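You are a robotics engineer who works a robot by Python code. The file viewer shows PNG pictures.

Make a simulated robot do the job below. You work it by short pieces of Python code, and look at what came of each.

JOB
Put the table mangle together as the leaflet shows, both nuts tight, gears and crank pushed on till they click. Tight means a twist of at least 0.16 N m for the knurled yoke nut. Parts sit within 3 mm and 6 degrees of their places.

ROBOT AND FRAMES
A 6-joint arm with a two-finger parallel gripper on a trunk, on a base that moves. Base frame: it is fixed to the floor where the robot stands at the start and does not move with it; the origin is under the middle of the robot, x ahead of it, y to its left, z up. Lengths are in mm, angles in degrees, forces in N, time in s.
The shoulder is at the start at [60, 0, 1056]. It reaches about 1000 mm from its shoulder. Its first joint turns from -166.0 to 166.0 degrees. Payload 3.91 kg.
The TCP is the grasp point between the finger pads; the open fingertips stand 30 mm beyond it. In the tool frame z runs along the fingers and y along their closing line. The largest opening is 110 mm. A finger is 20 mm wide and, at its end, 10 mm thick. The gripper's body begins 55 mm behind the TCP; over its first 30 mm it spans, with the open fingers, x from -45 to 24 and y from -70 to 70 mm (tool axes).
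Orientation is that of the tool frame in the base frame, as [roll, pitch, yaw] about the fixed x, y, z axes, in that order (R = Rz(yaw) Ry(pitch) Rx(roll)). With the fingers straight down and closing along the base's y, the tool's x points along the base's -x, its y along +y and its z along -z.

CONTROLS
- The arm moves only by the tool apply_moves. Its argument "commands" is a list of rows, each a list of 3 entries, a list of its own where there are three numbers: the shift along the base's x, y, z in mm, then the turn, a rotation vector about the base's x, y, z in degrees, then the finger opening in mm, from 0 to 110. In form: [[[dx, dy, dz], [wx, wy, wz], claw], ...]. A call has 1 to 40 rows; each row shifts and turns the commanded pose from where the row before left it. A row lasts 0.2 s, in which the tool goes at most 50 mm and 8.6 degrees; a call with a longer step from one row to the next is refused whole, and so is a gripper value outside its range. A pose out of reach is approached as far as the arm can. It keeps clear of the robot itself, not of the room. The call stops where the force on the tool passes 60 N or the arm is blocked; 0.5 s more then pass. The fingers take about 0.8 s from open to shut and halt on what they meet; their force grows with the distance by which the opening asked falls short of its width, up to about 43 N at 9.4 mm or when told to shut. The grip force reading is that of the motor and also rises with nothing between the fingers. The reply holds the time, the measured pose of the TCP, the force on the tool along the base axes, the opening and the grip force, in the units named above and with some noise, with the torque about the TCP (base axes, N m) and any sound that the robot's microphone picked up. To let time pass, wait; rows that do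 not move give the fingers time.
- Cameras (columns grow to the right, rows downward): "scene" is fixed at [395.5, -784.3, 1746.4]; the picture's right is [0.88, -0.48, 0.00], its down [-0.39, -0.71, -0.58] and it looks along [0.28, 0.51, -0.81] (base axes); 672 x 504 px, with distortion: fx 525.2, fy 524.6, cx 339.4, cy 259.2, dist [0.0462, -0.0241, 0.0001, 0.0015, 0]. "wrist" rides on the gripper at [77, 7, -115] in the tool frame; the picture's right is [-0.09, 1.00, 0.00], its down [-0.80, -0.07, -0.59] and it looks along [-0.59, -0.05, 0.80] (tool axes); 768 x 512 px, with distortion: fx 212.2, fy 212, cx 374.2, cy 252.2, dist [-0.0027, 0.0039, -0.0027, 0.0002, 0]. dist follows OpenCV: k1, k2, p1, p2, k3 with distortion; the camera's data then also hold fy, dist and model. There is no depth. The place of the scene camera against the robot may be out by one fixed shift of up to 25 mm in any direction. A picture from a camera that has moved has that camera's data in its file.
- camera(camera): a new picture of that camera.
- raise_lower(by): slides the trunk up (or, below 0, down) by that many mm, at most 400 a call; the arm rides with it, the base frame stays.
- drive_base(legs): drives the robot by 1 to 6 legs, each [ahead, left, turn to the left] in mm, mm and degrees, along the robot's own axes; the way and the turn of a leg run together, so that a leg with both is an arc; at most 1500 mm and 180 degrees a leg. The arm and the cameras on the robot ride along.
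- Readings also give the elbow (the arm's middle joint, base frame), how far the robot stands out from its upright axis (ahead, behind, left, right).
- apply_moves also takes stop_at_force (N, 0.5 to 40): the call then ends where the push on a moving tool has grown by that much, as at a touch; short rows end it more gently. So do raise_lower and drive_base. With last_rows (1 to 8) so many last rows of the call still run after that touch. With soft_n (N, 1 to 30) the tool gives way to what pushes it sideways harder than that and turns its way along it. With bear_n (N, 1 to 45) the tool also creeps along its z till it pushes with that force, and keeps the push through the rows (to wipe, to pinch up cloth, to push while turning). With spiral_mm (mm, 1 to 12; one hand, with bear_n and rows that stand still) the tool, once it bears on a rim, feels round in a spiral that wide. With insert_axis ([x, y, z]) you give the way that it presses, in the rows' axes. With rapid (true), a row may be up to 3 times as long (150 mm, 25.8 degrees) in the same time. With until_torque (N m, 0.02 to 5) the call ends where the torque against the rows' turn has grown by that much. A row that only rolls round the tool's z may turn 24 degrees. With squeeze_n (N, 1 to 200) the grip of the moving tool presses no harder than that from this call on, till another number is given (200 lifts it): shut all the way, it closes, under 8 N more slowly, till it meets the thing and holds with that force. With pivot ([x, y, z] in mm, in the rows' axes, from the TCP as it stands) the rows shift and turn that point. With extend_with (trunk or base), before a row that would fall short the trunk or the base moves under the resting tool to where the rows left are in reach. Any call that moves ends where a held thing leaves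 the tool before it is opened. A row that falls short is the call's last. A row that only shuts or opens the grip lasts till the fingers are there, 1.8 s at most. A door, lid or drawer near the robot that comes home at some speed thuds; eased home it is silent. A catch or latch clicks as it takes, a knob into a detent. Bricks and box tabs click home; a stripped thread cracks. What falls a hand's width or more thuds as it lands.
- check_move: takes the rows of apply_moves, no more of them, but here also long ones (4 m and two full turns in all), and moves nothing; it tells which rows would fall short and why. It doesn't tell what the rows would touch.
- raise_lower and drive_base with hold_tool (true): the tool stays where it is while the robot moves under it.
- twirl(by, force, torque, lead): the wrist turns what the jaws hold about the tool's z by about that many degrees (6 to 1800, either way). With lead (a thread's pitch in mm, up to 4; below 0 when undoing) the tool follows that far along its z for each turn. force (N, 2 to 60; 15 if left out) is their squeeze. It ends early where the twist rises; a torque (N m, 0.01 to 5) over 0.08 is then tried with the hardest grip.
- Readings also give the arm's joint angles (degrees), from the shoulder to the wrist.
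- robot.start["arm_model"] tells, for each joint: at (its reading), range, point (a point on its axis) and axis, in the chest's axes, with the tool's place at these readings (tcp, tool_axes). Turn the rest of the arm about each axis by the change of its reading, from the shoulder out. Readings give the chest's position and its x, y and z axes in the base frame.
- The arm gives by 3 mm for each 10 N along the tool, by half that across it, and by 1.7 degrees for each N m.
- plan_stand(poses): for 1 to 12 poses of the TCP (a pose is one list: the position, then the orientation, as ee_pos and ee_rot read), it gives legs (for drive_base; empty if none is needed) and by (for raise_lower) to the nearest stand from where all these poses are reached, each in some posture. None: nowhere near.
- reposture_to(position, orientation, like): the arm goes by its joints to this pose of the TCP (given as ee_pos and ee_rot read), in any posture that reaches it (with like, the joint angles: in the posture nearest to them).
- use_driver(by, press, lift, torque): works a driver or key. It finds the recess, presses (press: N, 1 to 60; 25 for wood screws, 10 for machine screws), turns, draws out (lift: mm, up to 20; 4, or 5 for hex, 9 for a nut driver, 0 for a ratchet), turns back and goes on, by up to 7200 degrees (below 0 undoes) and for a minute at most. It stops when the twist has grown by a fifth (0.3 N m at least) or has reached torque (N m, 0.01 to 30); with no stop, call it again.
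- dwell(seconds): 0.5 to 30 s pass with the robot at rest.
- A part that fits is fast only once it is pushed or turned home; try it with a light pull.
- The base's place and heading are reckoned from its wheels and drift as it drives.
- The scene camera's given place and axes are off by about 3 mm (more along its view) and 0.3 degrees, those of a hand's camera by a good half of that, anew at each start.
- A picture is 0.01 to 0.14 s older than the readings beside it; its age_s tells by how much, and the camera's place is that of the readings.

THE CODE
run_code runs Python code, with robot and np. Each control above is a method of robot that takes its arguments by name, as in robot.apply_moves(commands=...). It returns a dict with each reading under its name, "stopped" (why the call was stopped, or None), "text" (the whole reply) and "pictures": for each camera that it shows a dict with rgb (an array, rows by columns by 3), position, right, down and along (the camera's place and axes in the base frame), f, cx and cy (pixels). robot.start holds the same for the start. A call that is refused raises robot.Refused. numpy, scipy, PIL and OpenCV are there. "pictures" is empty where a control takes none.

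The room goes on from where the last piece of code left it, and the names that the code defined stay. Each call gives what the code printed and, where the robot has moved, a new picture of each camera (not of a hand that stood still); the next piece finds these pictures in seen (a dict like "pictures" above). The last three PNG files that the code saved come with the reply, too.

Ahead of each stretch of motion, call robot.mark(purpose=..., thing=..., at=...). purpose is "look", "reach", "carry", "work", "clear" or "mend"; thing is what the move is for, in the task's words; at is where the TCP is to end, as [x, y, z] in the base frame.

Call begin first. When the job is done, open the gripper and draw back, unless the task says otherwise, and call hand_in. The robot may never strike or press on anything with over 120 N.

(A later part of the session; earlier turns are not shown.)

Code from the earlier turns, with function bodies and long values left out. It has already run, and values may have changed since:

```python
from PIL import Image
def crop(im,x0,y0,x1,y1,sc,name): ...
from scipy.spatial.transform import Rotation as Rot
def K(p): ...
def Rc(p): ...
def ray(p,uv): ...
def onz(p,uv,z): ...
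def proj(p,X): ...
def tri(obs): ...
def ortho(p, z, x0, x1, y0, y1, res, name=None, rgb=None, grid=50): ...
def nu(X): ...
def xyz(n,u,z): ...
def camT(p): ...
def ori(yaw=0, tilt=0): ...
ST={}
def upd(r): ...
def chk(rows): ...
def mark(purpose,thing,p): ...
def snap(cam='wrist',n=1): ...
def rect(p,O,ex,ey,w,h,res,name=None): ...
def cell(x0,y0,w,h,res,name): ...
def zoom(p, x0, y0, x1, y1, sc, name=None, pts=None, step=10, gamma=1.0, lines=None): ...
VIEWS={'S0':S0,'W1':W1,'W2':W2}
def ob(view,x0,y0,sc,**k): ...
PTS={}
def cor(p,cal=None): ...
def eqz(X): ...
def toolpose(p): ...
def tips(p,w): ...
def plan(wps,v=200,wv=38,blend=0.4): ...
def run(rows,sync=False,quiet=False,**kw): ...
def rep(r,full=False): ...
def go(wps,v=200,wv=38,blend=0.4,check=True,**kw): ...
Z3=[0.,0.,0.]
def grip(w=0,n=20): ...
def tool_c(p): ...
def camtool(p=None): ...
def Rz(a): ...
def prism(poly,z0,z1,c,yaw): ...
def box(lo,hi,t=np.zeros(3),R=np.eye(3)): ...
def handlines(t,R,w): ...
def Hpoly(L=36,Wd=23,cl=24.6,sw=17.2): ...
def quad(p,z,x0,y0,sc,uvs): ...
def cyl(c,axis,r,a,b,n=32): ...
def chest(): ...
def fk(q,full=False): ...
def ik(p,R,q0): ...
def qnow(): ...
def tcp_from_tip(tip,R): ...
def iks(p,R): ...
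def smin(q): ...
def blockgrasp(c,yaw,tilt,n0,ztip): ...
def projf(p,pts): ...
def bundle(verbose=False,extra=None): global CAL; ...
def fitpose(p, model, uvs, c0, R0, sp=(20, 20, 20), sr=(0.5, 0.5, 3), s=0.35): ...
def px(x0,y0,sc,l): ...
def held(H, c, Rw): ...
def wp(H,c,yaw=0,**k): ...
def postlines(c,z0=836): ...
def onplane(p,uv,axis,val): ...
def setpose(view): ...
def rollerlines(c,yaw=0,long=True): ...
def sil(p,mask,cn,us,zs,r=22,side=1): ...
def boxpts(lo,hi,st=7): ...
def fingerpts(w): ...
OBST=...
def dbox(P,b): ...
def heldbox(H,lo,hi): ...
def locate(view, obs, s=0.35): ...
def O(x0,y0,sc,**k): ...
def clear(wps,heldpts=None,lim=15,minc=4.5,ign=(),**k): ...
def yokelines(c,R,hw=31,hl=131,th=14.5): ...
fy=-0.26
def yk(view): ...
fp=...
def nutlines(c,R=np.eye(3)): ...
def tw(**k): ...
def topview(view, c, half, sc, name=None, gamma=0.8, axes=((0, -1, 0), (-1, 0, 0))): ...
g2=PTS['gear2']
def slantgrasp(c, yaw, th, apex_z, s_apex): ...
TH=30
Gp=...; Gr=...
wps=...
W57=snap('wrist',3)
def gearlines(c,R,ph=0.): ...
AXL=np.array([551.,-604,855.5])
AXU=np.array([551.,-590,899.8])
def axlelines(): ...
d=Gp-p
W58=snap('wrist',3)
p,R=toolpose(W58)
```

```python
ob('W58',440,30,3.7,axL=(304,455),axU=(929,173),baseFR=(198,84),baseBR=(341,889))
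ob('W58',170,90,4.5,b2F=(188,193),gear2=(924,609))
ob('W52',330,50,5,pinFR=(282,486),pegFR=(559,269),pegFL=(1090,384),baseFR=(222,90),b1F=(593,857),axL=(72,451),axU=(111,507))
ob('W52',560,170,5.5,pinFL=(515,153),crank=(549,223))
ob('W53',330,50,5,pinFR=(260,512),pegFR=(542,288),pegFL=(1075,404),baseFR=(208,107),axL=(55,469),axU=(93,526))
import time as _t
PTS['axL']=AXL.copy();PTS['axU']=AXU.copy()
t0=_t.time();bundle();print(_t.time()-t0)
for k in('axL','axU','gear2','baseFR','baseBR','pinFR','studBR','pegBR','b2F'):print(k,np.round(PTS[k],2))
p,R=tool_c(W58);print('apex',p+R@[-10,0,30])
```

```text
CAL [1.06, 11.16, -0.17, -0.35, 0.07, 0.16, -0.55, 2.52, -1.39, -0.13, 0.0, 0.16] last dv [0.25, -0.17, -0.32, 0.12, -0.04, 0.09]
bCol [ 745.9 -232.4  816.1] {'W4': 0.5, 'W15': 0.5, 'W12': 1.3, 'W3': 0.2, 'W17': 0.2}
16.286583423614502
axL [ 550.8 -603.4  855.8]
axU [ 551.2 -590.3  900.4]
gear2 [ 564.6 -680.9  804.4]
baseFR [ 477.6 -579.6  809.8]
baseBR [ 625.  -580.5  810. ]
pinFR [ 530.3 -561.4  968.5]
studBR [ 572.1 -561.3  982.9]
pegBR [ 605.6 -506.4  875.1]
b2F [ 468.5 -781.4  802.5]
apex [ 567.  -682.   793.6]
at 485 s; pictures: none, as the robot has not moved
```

```python
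ct=camtool()
grip(0,43)
W59=snap('wrist',3);VIEWS['W59']=W59
g2=PTS['gear2']
p,R=toolpose(W59);print(p,R.T@(g2-p))
zoom(cor(W59),320,170,430,275,10,'a.png',lines=gearlines(g2,np.eye(3),1.3),gamma=1.)
```

```text
t486.5 p [ 572.9 -681.1  825.3] rpy [  0.1  30.1 -10.1] F [1.2 2.2 2. ] M [0.12, 0.01, -0.05] w 42.5 g 43.2 stop None
    mean force: [-0.08, 0.23, 1.16]
    meas-cmd [-0.3  0.3  1.3] [ 0.   0.1 -0.2]
[ 573.4 -682.8  824.9] [-2.5  0.3 22.2]
at 487 s; pictures: scene, wrist, a.png
```

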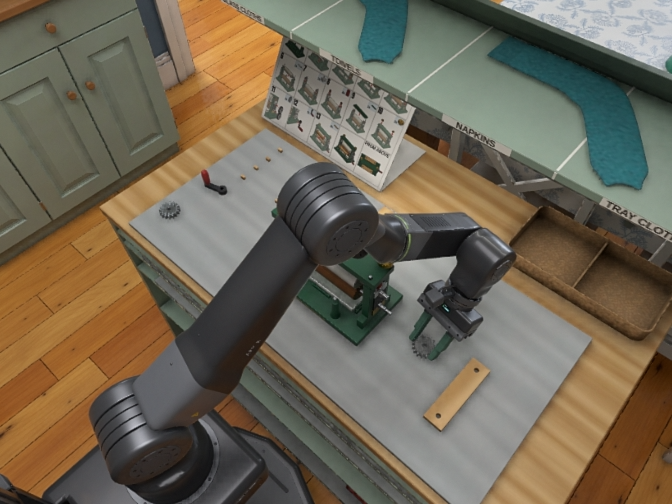

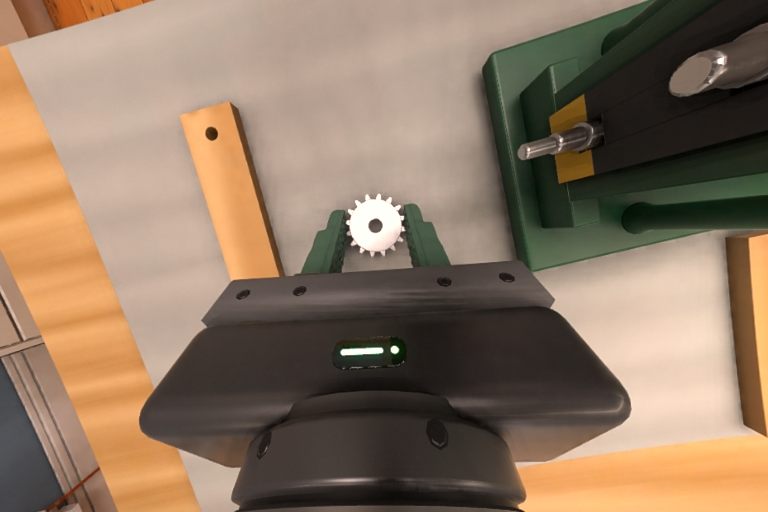

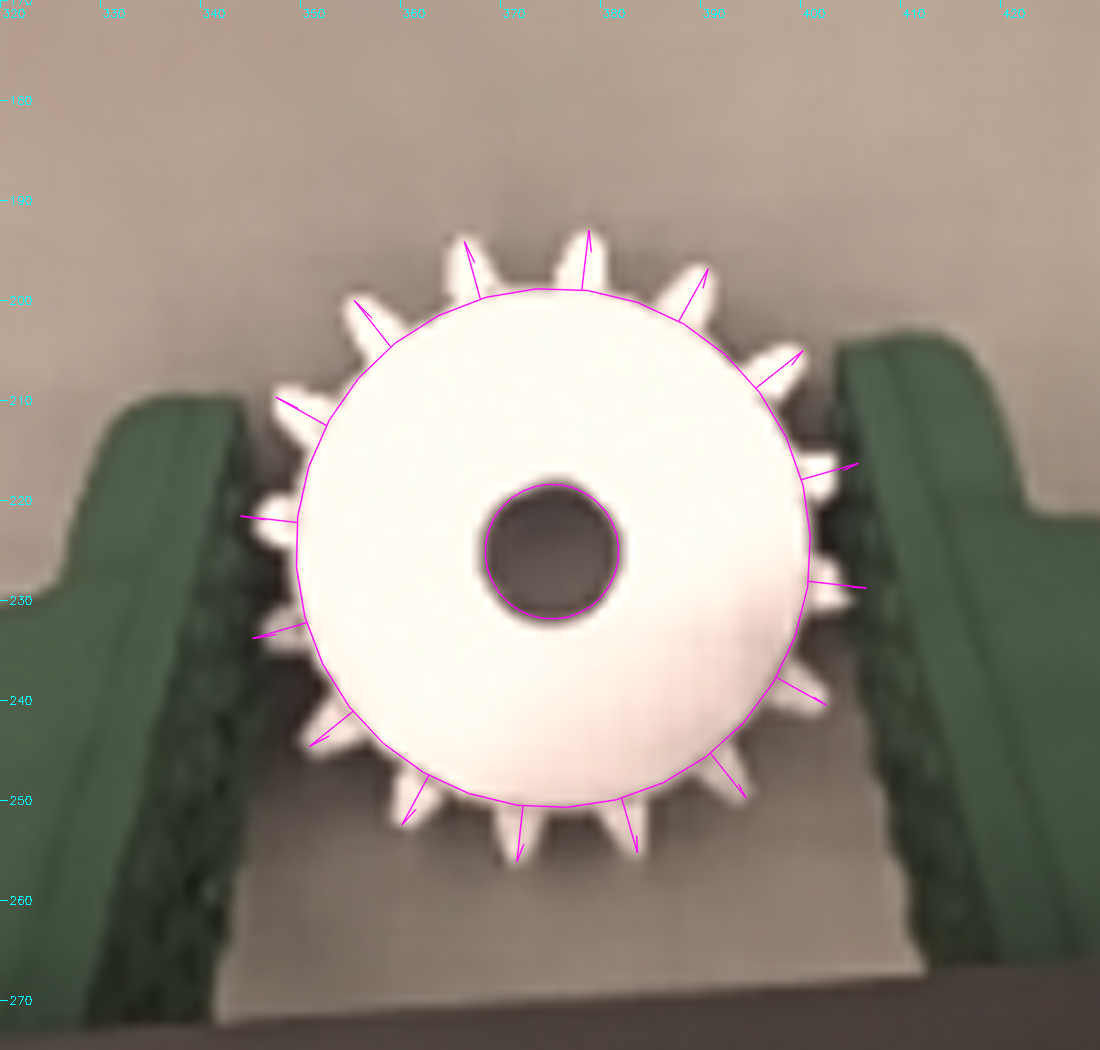

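```python
HG=(np.array([-2.5,0.25,22.2]),Gr.inv().as_matrix()@Rz(-10))
GP=heldbox(HG,(-24,-24,-12),(24,24,0));GP=GP[np.linalg.norm(((GP-HG[0])@HG[1])[:,:2],axis=1)<25.5]
def gw(H,c,R,**k): return dict(p=np.array(c,float)-R.apply(H[0]),R=R,**k)
Ri=ori(90+fy,90-TH);UA=Rz(fy)@[0,1,0]
print(Ri.as_matrix()@HG[1])
from scipy.spatial.transform import Slerp
def sler(Ra,Rb,t): return Slerp([0,1],Rot.concatenate([Ra,Rb]))(t)
cH=PTS['axL']-UA*(12+8)
OBST['board2']=np.array([[448,-805,792],[609,-760,803]])
wps=[dict(d=(0,0,28),v=110),gw(HG,(558,-678,872),sler(Gr,Ri,.45)),gw(HG,cH-UA*22,Ri),gw(HG,cH,Ri,v=60)]
clear(wps,GP,lim=40,ign=('fing-table',),wv=41)
mark('carry','gear',gw(HG,PTS['axL']+UA*14,Ri)['p'])
go(wps,wv=41)
W60=snap('wrist',3);VIEWS['W60']=W60
AXL=PTS['axL'];AXU=PTS['axU']
def gk(view,H):
    p,R=tool_c(view);return p+R@H[0],R@H[1]
c,R=gk(W60,HG);print(c,R[:,2])
zoom(cor(W60),250,60,500,280,4.8,'a.png',lines=gearlines(c,R,11.25)+axlelines(),pts=fp,gamma=.8)
```

```text
[[-0. -1. -0.]
 [ 0.  0. -1.]
 [ 1. -0.  0.]]
21 rows; {'body-axles': (33.4, 2), 'cam-board2': (37.0, 20), 'fing-table': (2.3, 0), 'fing-axles': (16.8, 20), 'held-table': (0.8, 0), 'held-base': (38.0, 20), 'held-axles': (6.4, 20)}
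q min [  15.   43.    0.   66.   -3.   78. -136.] max [35. 56.  0. 73. 47. 98. -5.] smin 0.49
t491.1 p [ 552.2 -643.1  865.1] rpy [  0.4 -60.3  89.2] F [ 0.1 -1.  -1.1] M [-0.02, -0.02, -0.03] w 42.5 g 42.9 stop None
    meas-cmd [1.4 0.8 0.4] [ 0.3  0.2 -0.2]
[ 552.3 -623.5  856.9] [-0. -1. -0.]
at 491 s; pictures: scene, wrist, a.png
```

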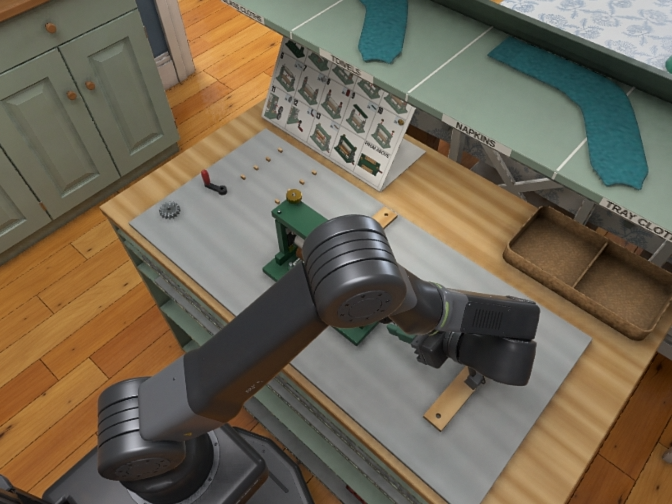

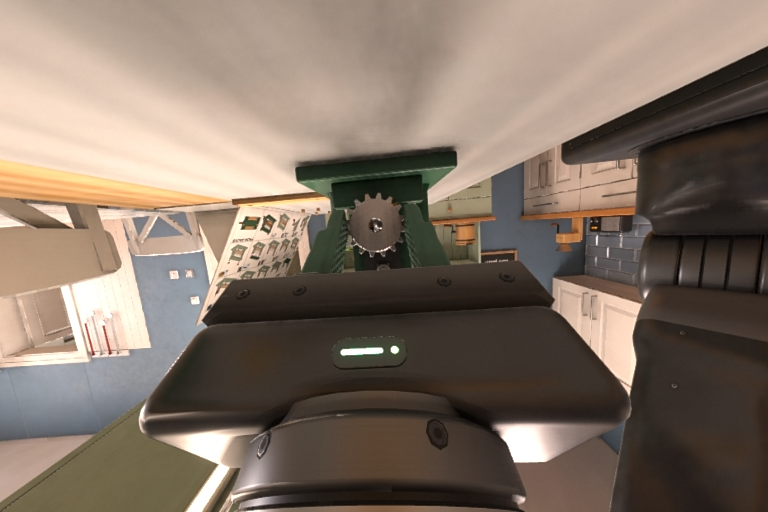

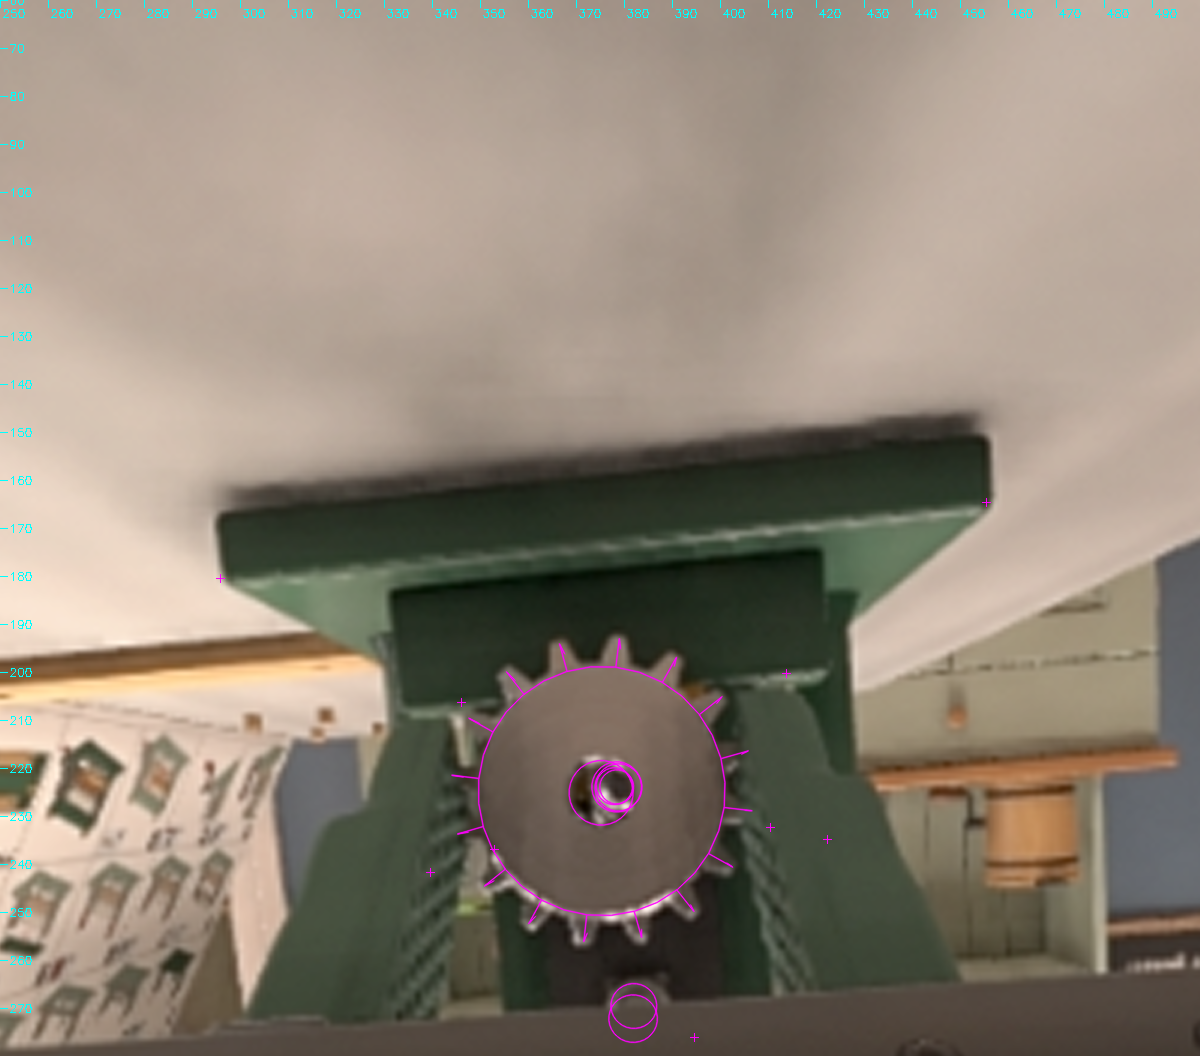

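```python
W60b=snap('wrist',8)
a=zoom(cor(W60b),360,210,392,240,18,gamma=.7,step=5)
b=zoom(cor(W60),360,210,392,240,18,gamma=.7,step=5,lines=cyl(c,R[:,2],5,-12,0)+cyl(AXL,UA,3.2,0,0))
Image.fromarray(np.hstack([a,b])).save('a.png')
print(projf(cor(W60),[c,c-12*R[:,2],AXL]))
```

```text
[[375.1 225.1]
 [375.7 225.2]
 [377.9 223.7]]
at 491 s; pictures: a.png
```

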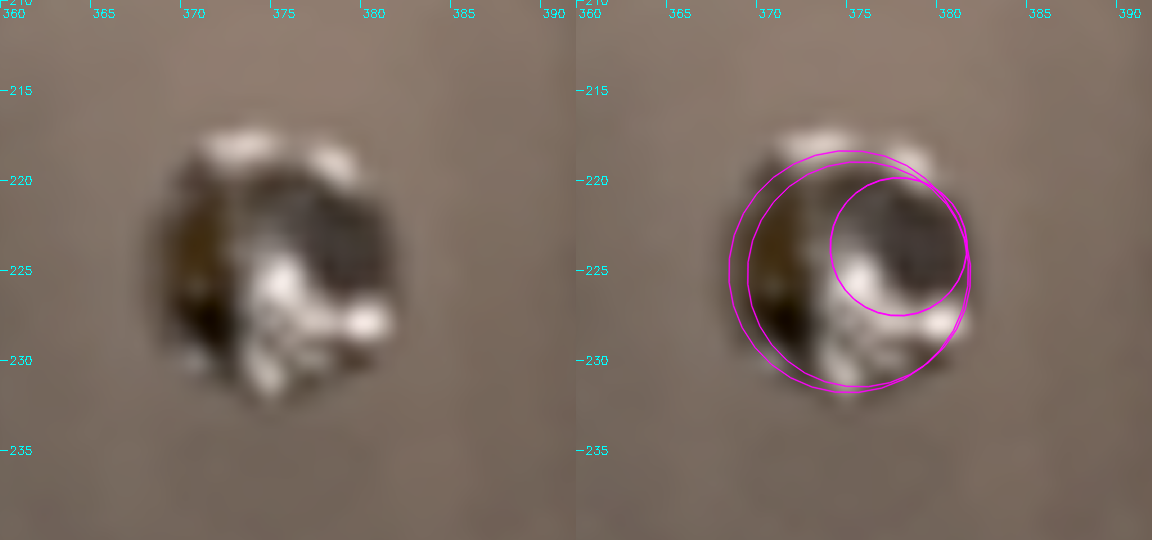

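```python
go([dict(d=(-1.5,5,-0.7))],v=20,blend=.2)
W61=snap('wrist',6);VIEWS['W61']=W61
c,R=gk(W61,HG);print(c-AXL,R[:,2])
def holezoom(W,c,R,A,r=3.2):
    a=zoom(cor(W),360,210,392,240,18,gamma=.7,step=5)
    b=zoom(cor(W),360,210,392,240,18,gamma=.7,step=5,lines=cyl(c,R[:,2],5,-12,0)+cyl(A,UA,r,0,0))
    Image.fromarray(np.hstack([a,b])).save('a.png');print(projf(cor(W),[c,c-12*R[:,2],A]))
holezoom(W61,c,R,AXL)
```

```text
t491.9 p [ 550.7 -638.4  864. ] rpy [  0.6 -60.4  89.2] F [-0.4  0.4 -0.7] M [-0.04, -0.03, -0.01] w 42.5 g 43.0 stop None
    meas-cmd [ 0.9  0.2 -0.1] [0.3 0.2 0. ]
[  0.9 -14.1  -0.3] [-0. -1. -0.]
[[375.1 225.1]
 [375.7 225.2]
 [377.  225.4]]
at 492 s; pictures: scene, wrist, a.png
```

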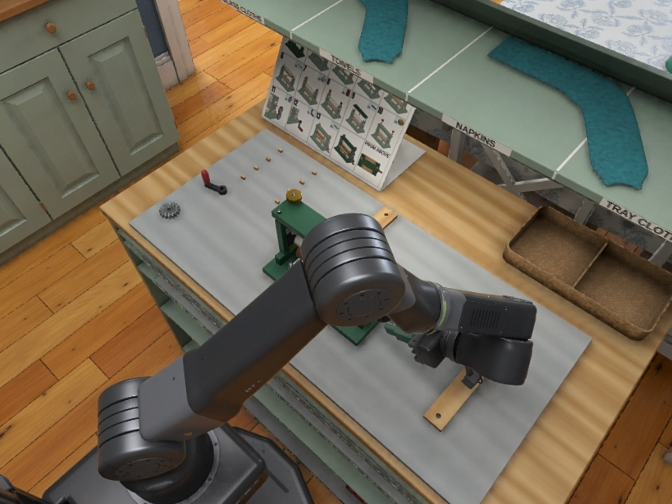

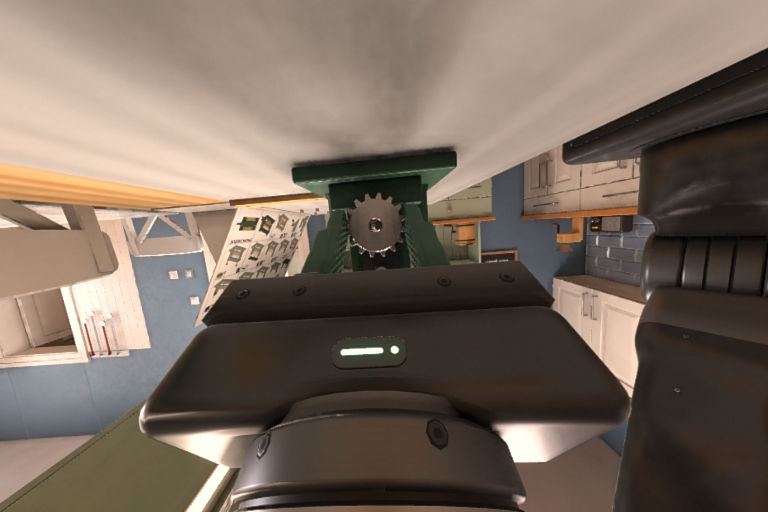

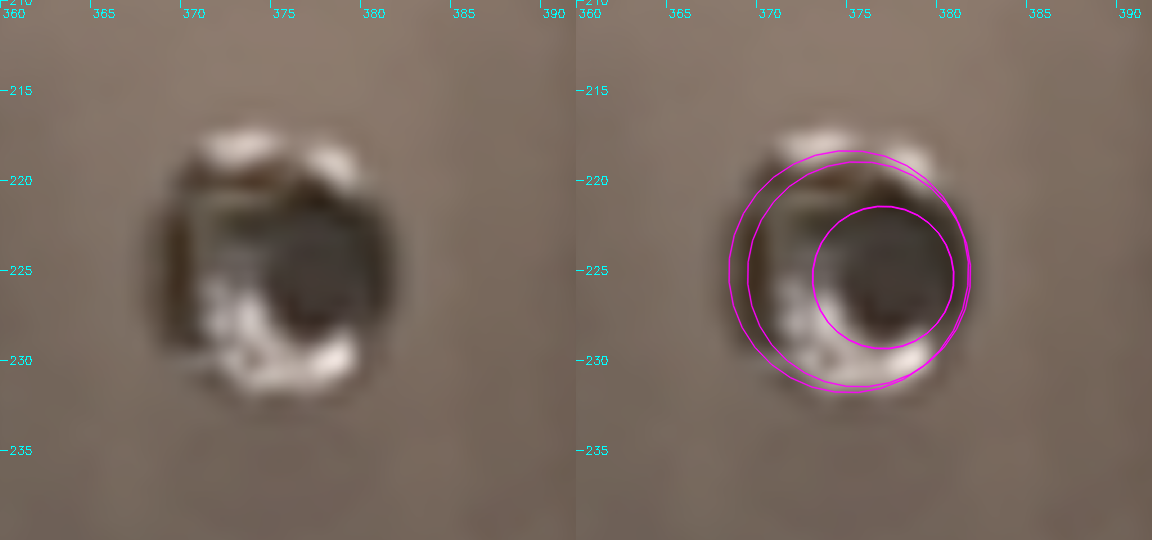

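```python
go([dict(d=(-0.8,3,0),v=15),dict(d=(0,9.5,0),v=20)],blend=.2,stop_at_force=6)
W62=snap('wrist',6);VIEWS['W62']=W62
c,R=gk(W62,HG);print(c-AXL,R[:,2])
holezoom(W62,c,R,AXL)
```

```text
t493.3 p [ 548.9 -625.5  864.3] rpy [  0.6 -60.3  89.2] F [-0.4 -0.4  0.4] M [-0.03, -0.01, 0.01] w 42.5 g 42.7 stop None
    meas-cmd [-0.4  0.6  0.2] [0.1 0.1 0. ]
[-2.3 -0.2  0.2] [-0. -1. -0.]
[[375.1 225.1]
 [375.7 225.2]
 [372.1 225. ]]
at 493 s; pictures: scene, wrist, a.png
```

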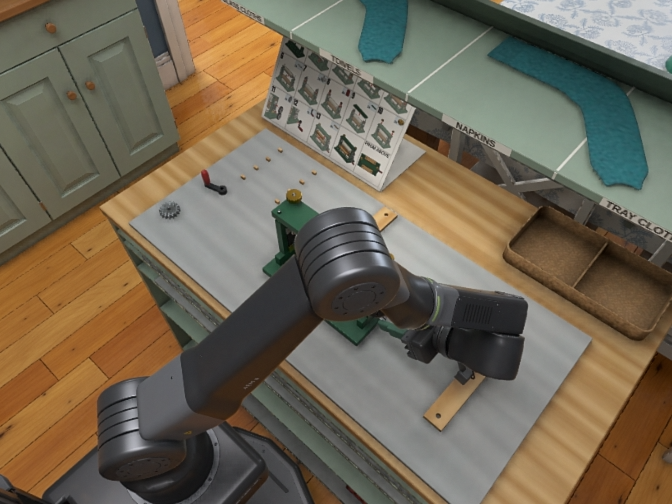

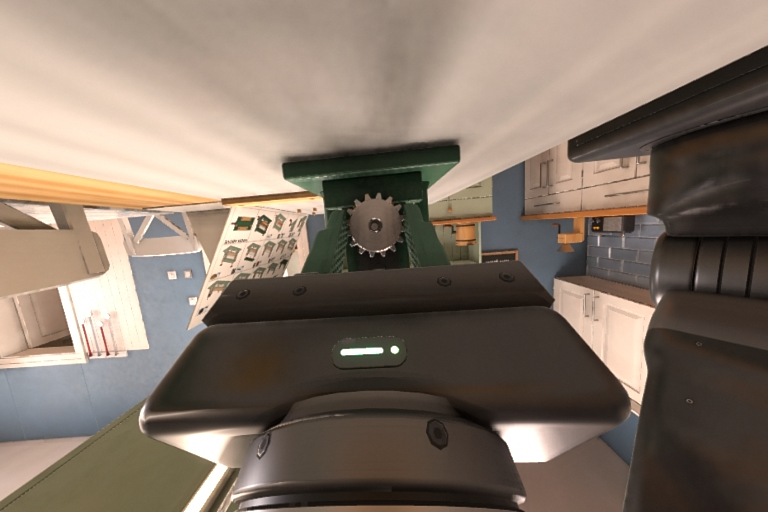

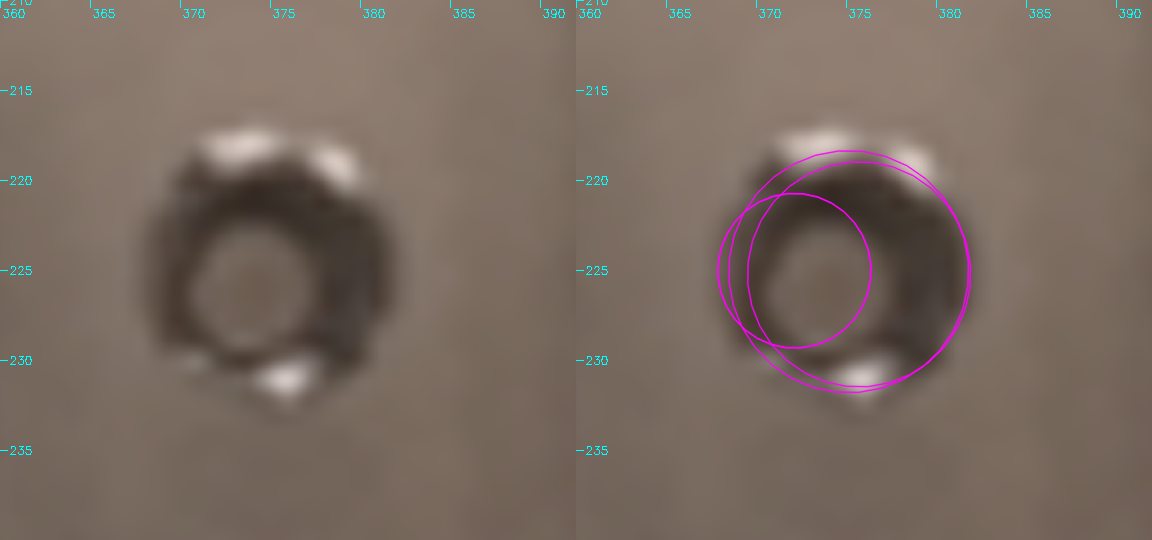

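```python
mark('work','gear',ST['p']+[0,14,0])
r=go([dict(d=(0.5,1.5,0.3),v=8),dict(d=(0,17,0),v=12)],blend=.2,stop_at_force=14)
print([l for l in r['text'].split('\n') if 'sound' in l or 'heard' in l or 'click' in l])
W63=snap('wrist',4);VIEWS['W63']=W63
c,R=gk(W63,HG);print(c-AXL,R[:,2])
holezoom(W63,c,R,AXL)
zoom(cor(W63),250,60,500,280,4.8,'b.png',lines=gearlines(c,R,11.25),pts=fp,gamma=.8)
```

```text
t495.7 p [ 548.8 -609.3  864.5] rpy [  0.6 -60.2  89.1] F [-0.  -2.5  0.8] M [-0.1, 0.02, 0.02] w 42.5 g 42.8 stop None
    heard: snap
    meas-cmd [-0.9 -2.   0. ] [-0.   0.1 -0.1]
['heard: snap']
[-0.8 15.   0.3] [-0. -1. -0.]
[[375.1 225.1]
 [375.7 225.2]
 [372.9 224.6]]
at 496 s; pictures: scene, wrist, a.png, b.png
```

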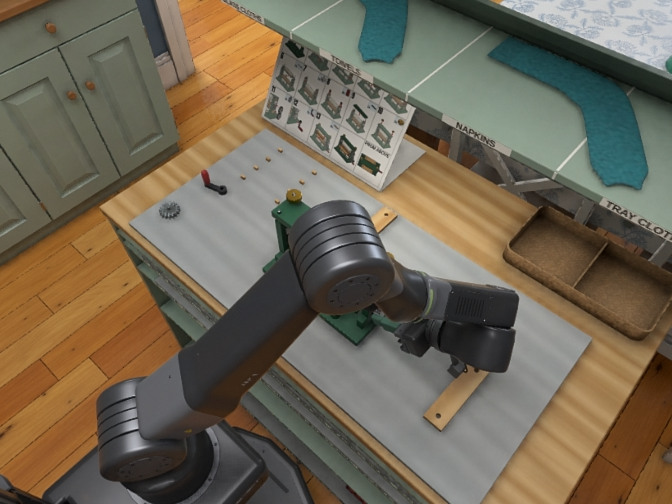

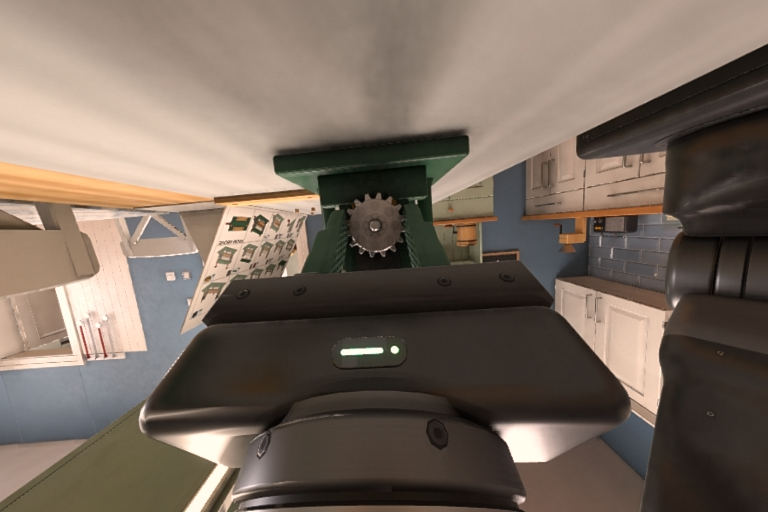

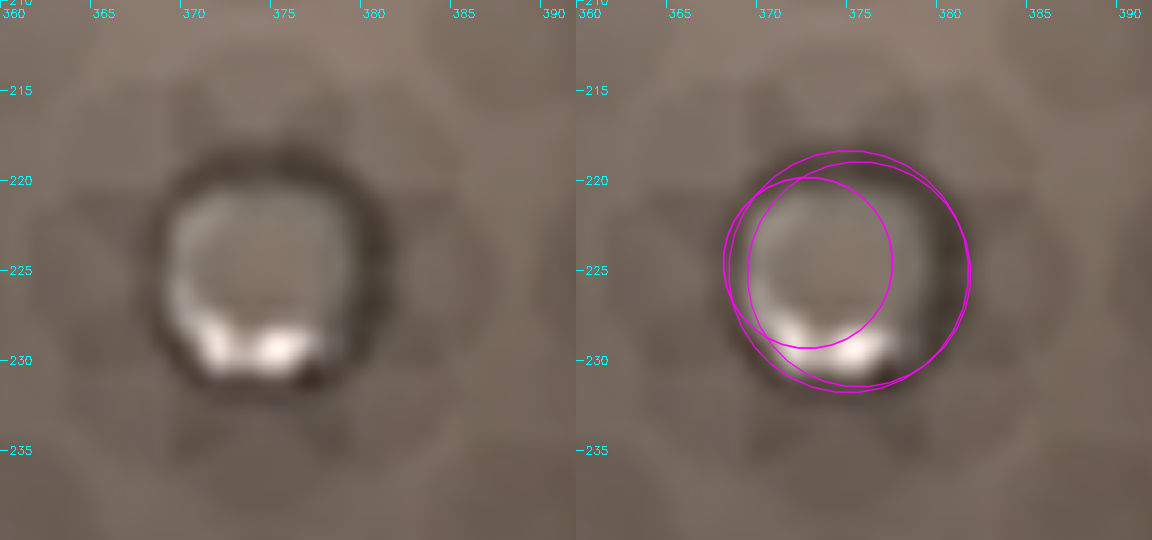

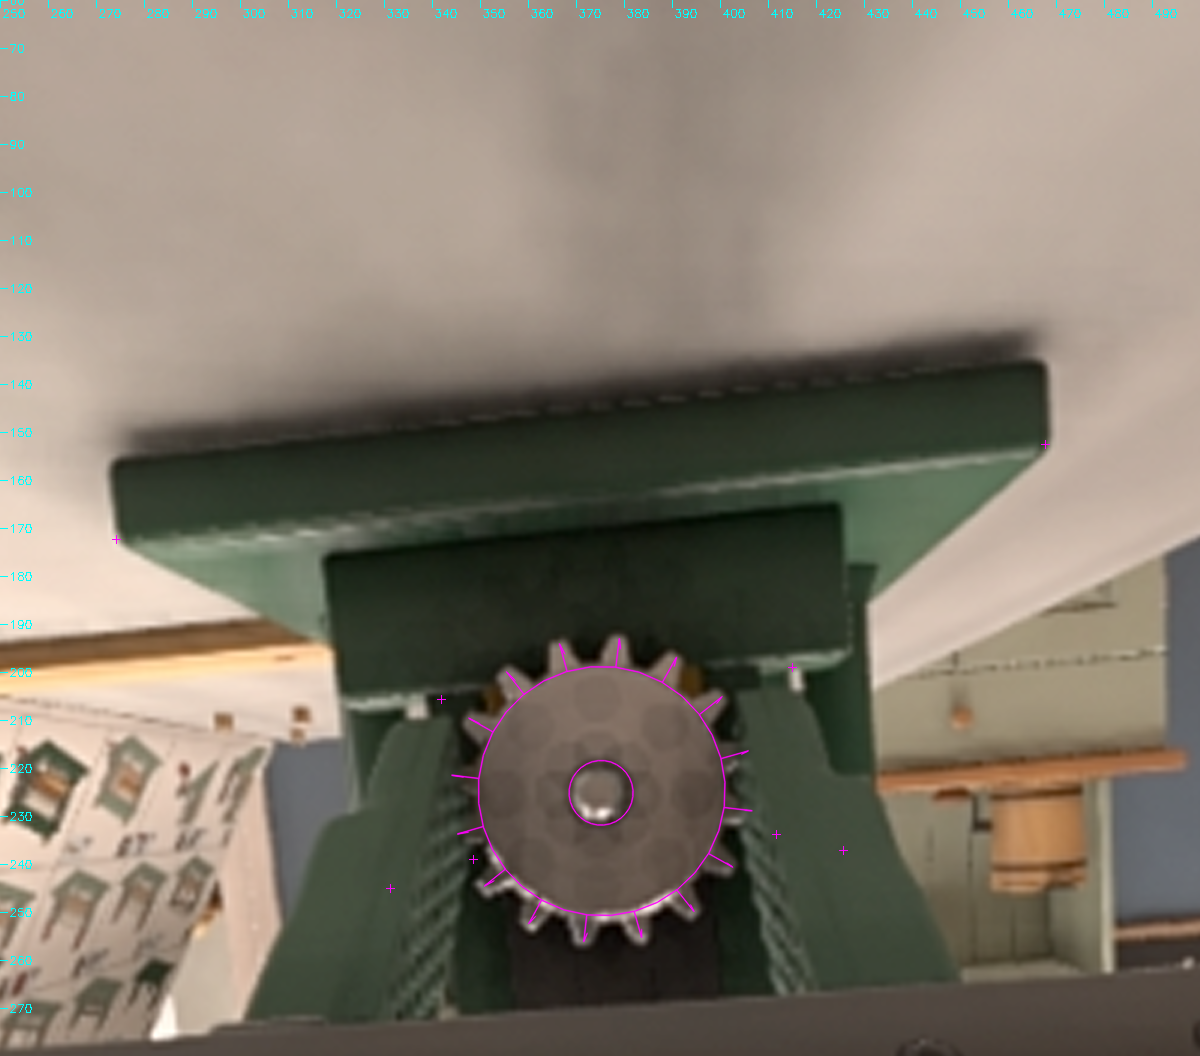

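```python
u0=ST['p'][1]
r=go([dict(d=(0,-7,0),v=8)],blend=.2,stop_at_force=7)
W64=snap('wrist',4);VIEWS['W64']=W64
c,R=gk(W64,HG);print(c-AXL,ST['p'][1]-u0)
holezoom(W64,c,R,AXL)
```

```text
t497.3 p [ 549.8 -611.6  865.2] rpy [  0.5 -60.4  89.3] F [ 1.5  2.5 -0.1] M [0.01, -0.0, 0.03] w 42.5 g 43.1 stop stopped in row 6: the force on the tool changed by as much as was asked; the commanded pose now lies on the row's line, as far along as the tool got
    stopped in row 6: the force on the tool changed by as much as was asked; the commanded pose now lies on the row's line, as far along as the tool got
    meas-cmd [0.4 3.5 0.7] [0.2 0.  0.1]
[ 0.5 13.4  1.3] -2.2642263446633706
[[375.1 225.1]
 [375.7 225.2]
 [374.8 223.1]]
at 497 s; pictures: scene, wrist, a.png
```

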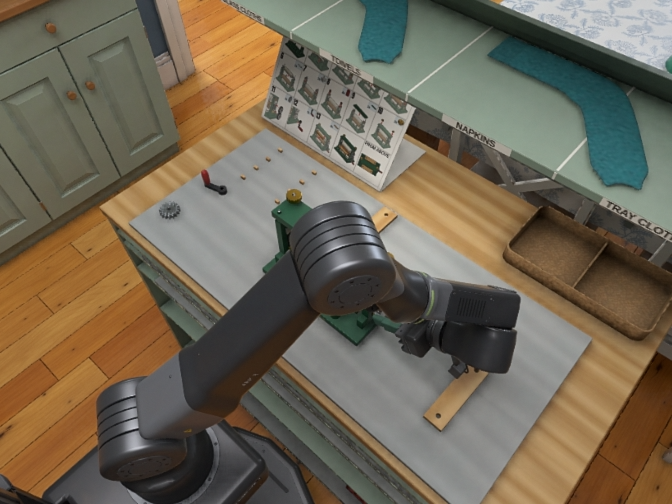

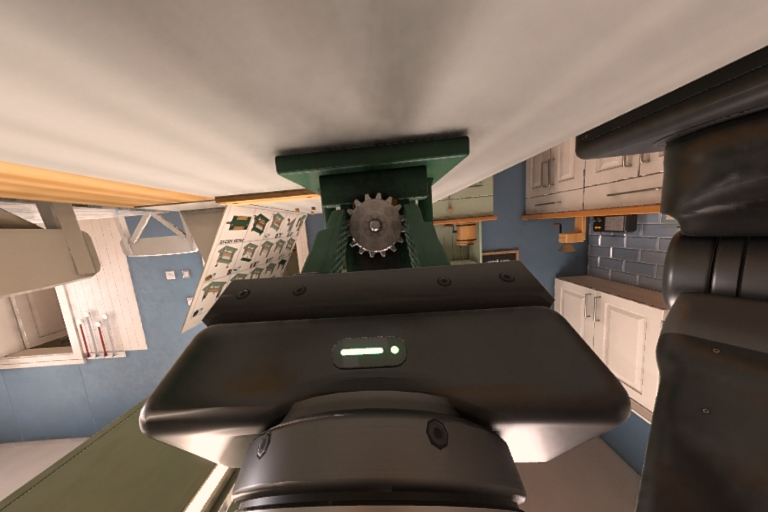

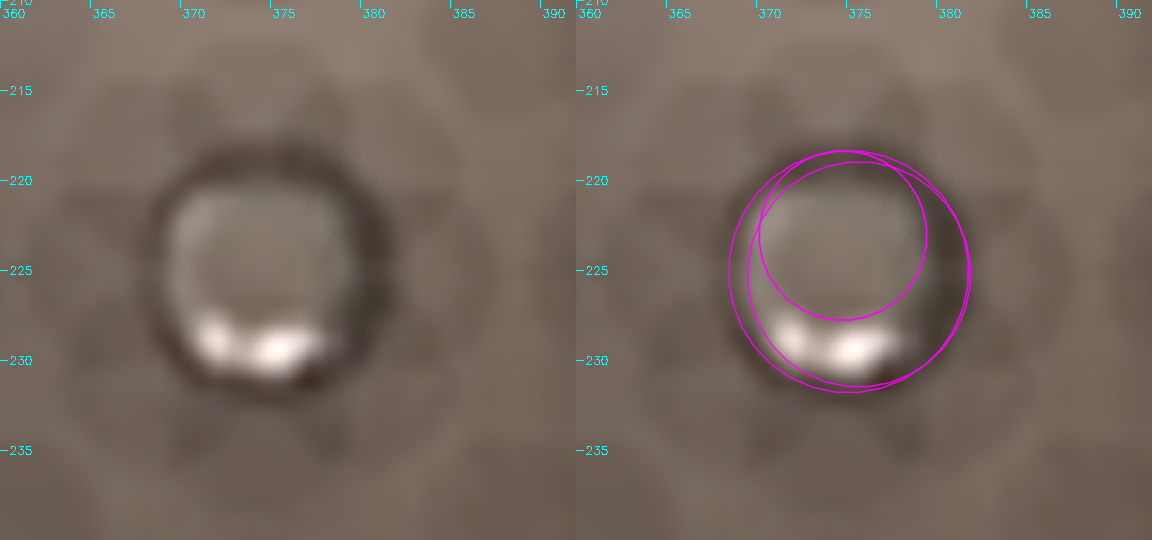

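```python
OBST['gearL']=np.array([[527,-591,832],[575,-577,880]])
g1=PTS['gear1'];print(g1)
YG=61.
Gp,Gr=slantgrasp(g1,YG,TH,793.3,-2.3)
Rc_=ST['cR']
wps=[dict(p=(549,-660,882),w=64,v=140),dict(p=(440,-625,935),R=sler(Rc_,Gr,.22),v=240),dict(p=(415,-380,935),R=sler(Rc_,Gr,.62),v=260),dict(p=Gp+[-5,-40,80],R=Gr,w=66,v=260),dict(p=Gp+[0,0,24],v=110)]
cw=ST['cw'];ST['cw']=60.
clear(wps+[dict(p=Gp)],lim=45,ign=('fing-gearL','fing-table','fing-post'),wv=41);ST['cw']=cw
mark('clear','gear',(549,-660,882))
run([[Z3,Z3,60.]])
mark('reach','gear',Gp)
go(wps,wv=41)
W65=snap('wrist',3);VIEWS['W65']=W65
zoom(cor(W65),290,120,470,280,6.5,'a.png',lines=gearlines(g1,np.eye(3),4.75),gamma=.8)
S13=snap('scene',6);zoom(cor(S13),330,240,420,340,11,'b.png',gamma=.7,pts=[AXL,AXU])
```

```text
[453.4 -23.5 804.4]
22 rows; {'body-pinR': (35.9, 7), 'body-pinL': (36.8, 11), 'body-axles': (42.9, 0), 'body-yoke': (32.6, 11), 'body-handle': (23.3, 21), 'cam-board2': (37.2, 0), 'fing-table': (0.3, 21), 'fing-base': (35.3, 0), 'fing-postFR': (13.2, 0), 'fing-postBR': (13.3, 0), 'fing-pinR': (41.0, 6), 'fing-sillR': (23.1, 0), 'fing-pegFR': (34.5, 7), 'fing-pegFL': (40.7, 10), 'fing-axles': (12.9, 3), 'fing-yoke': (35.4, 6), 'fing-handle': (36.6, 21), 'fing-gearL': (5.0, 0)}
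q min [ -59.   14.    0.   49.   -2.   58. -135.] max [ 35.  64.   0. 109.  48. 100.  -2.] smin 0.42
t498.8 p [ 549.9 -609.6  864.8] rpy [ -0.  -60.1  89.8] F [-0.7 -0.3  0.7] M [0.0, 0.03, 0.02] w 60.5 g 0.0 stop None
    mean force: [0.14, 0.85, 0.34]
    meas-cmd [ 0.2  2.  -0.4] [-0.3 -0.2  0.1]
Traceback (most recent call last):
  File "code132", line 12, in <module>
    go(wps,wv=41)
    ~~^^^^^^^^^^^
  File "code18", line 49, in go
    r=run(rows[:40],**kw); rows=rows[40:]
  File "code18", line 23, in run
    r=robot.apply_moves(commands=rows,**kw)
Refused: row 8 steps farther than a row can; nothing moved
at 499 s; pictures: scene, wrist
```

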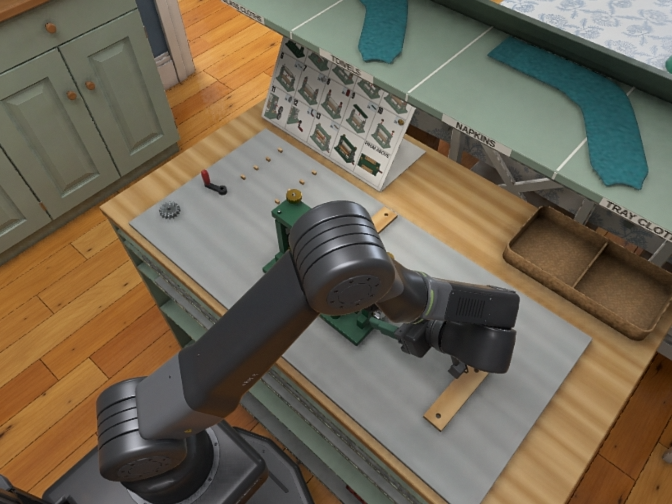

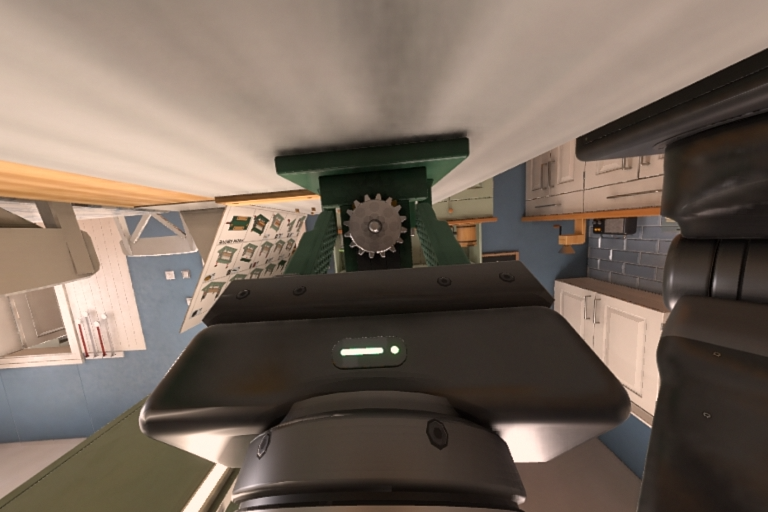

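```python
W64b=snap('wrist',4);VIEWS['W64b']=W64b
for w_ in wps: w_['v']=min(w_.get('v',200),245)
wps[0]['p']=(549,-666,884)
clear(wps+[dict(p=Gp)],lim=30,ign=('fing-gearL','fing-table','fing-post'),wv=41)
go(wps,wv=41)
W65=snap('wrist',3);VIEWS['W65']=W65
zoom(cor(W65),290,120,470,280,6.5,'a.png',lines=gearlines(g1,np.eye(3),4.75),gamma=.8)
S13=snap('scene',6);zoom(cor(S13),330,240,420,340,11,'b.png',gamma=.7,pts=[AXL,AXU])
topview(W64b,AXL+[0,14,0],32,14,'c.png',gamma=.6,axes=((1,0,0),(0,0,-1)))
```

```text
23 rows; {'body-handle': (23.3, 22), 'fing-table': (0.3, 22), 'fing-postFR': (12.6, 0), 'fing-postBR': (12.6, 0), 'fing-sillR': (22.4, 0), 'fing-axles': (15.5, 4), 'fing-gearL': (5.1, 0)}
q min [ -59.   14.    0.   49.   -2.   58. -135.] max [ 35.  64.   0. 109.  48. 100.  -2.] smin 0.42
t504.1 p [458.6 -15.7 849.1] rpy [ 0.  30.2 61.1] F [ 0.3 -0.7  0.4] M [0.01, 0.01, 0.01] w 65.4 g 0.0 stop None
    meas-cmd [1.  0.3 0.8] [-0.2  0.1  0.1]
at 504 s; pictures: scene, wrist, a.png, b.png, c.png
```

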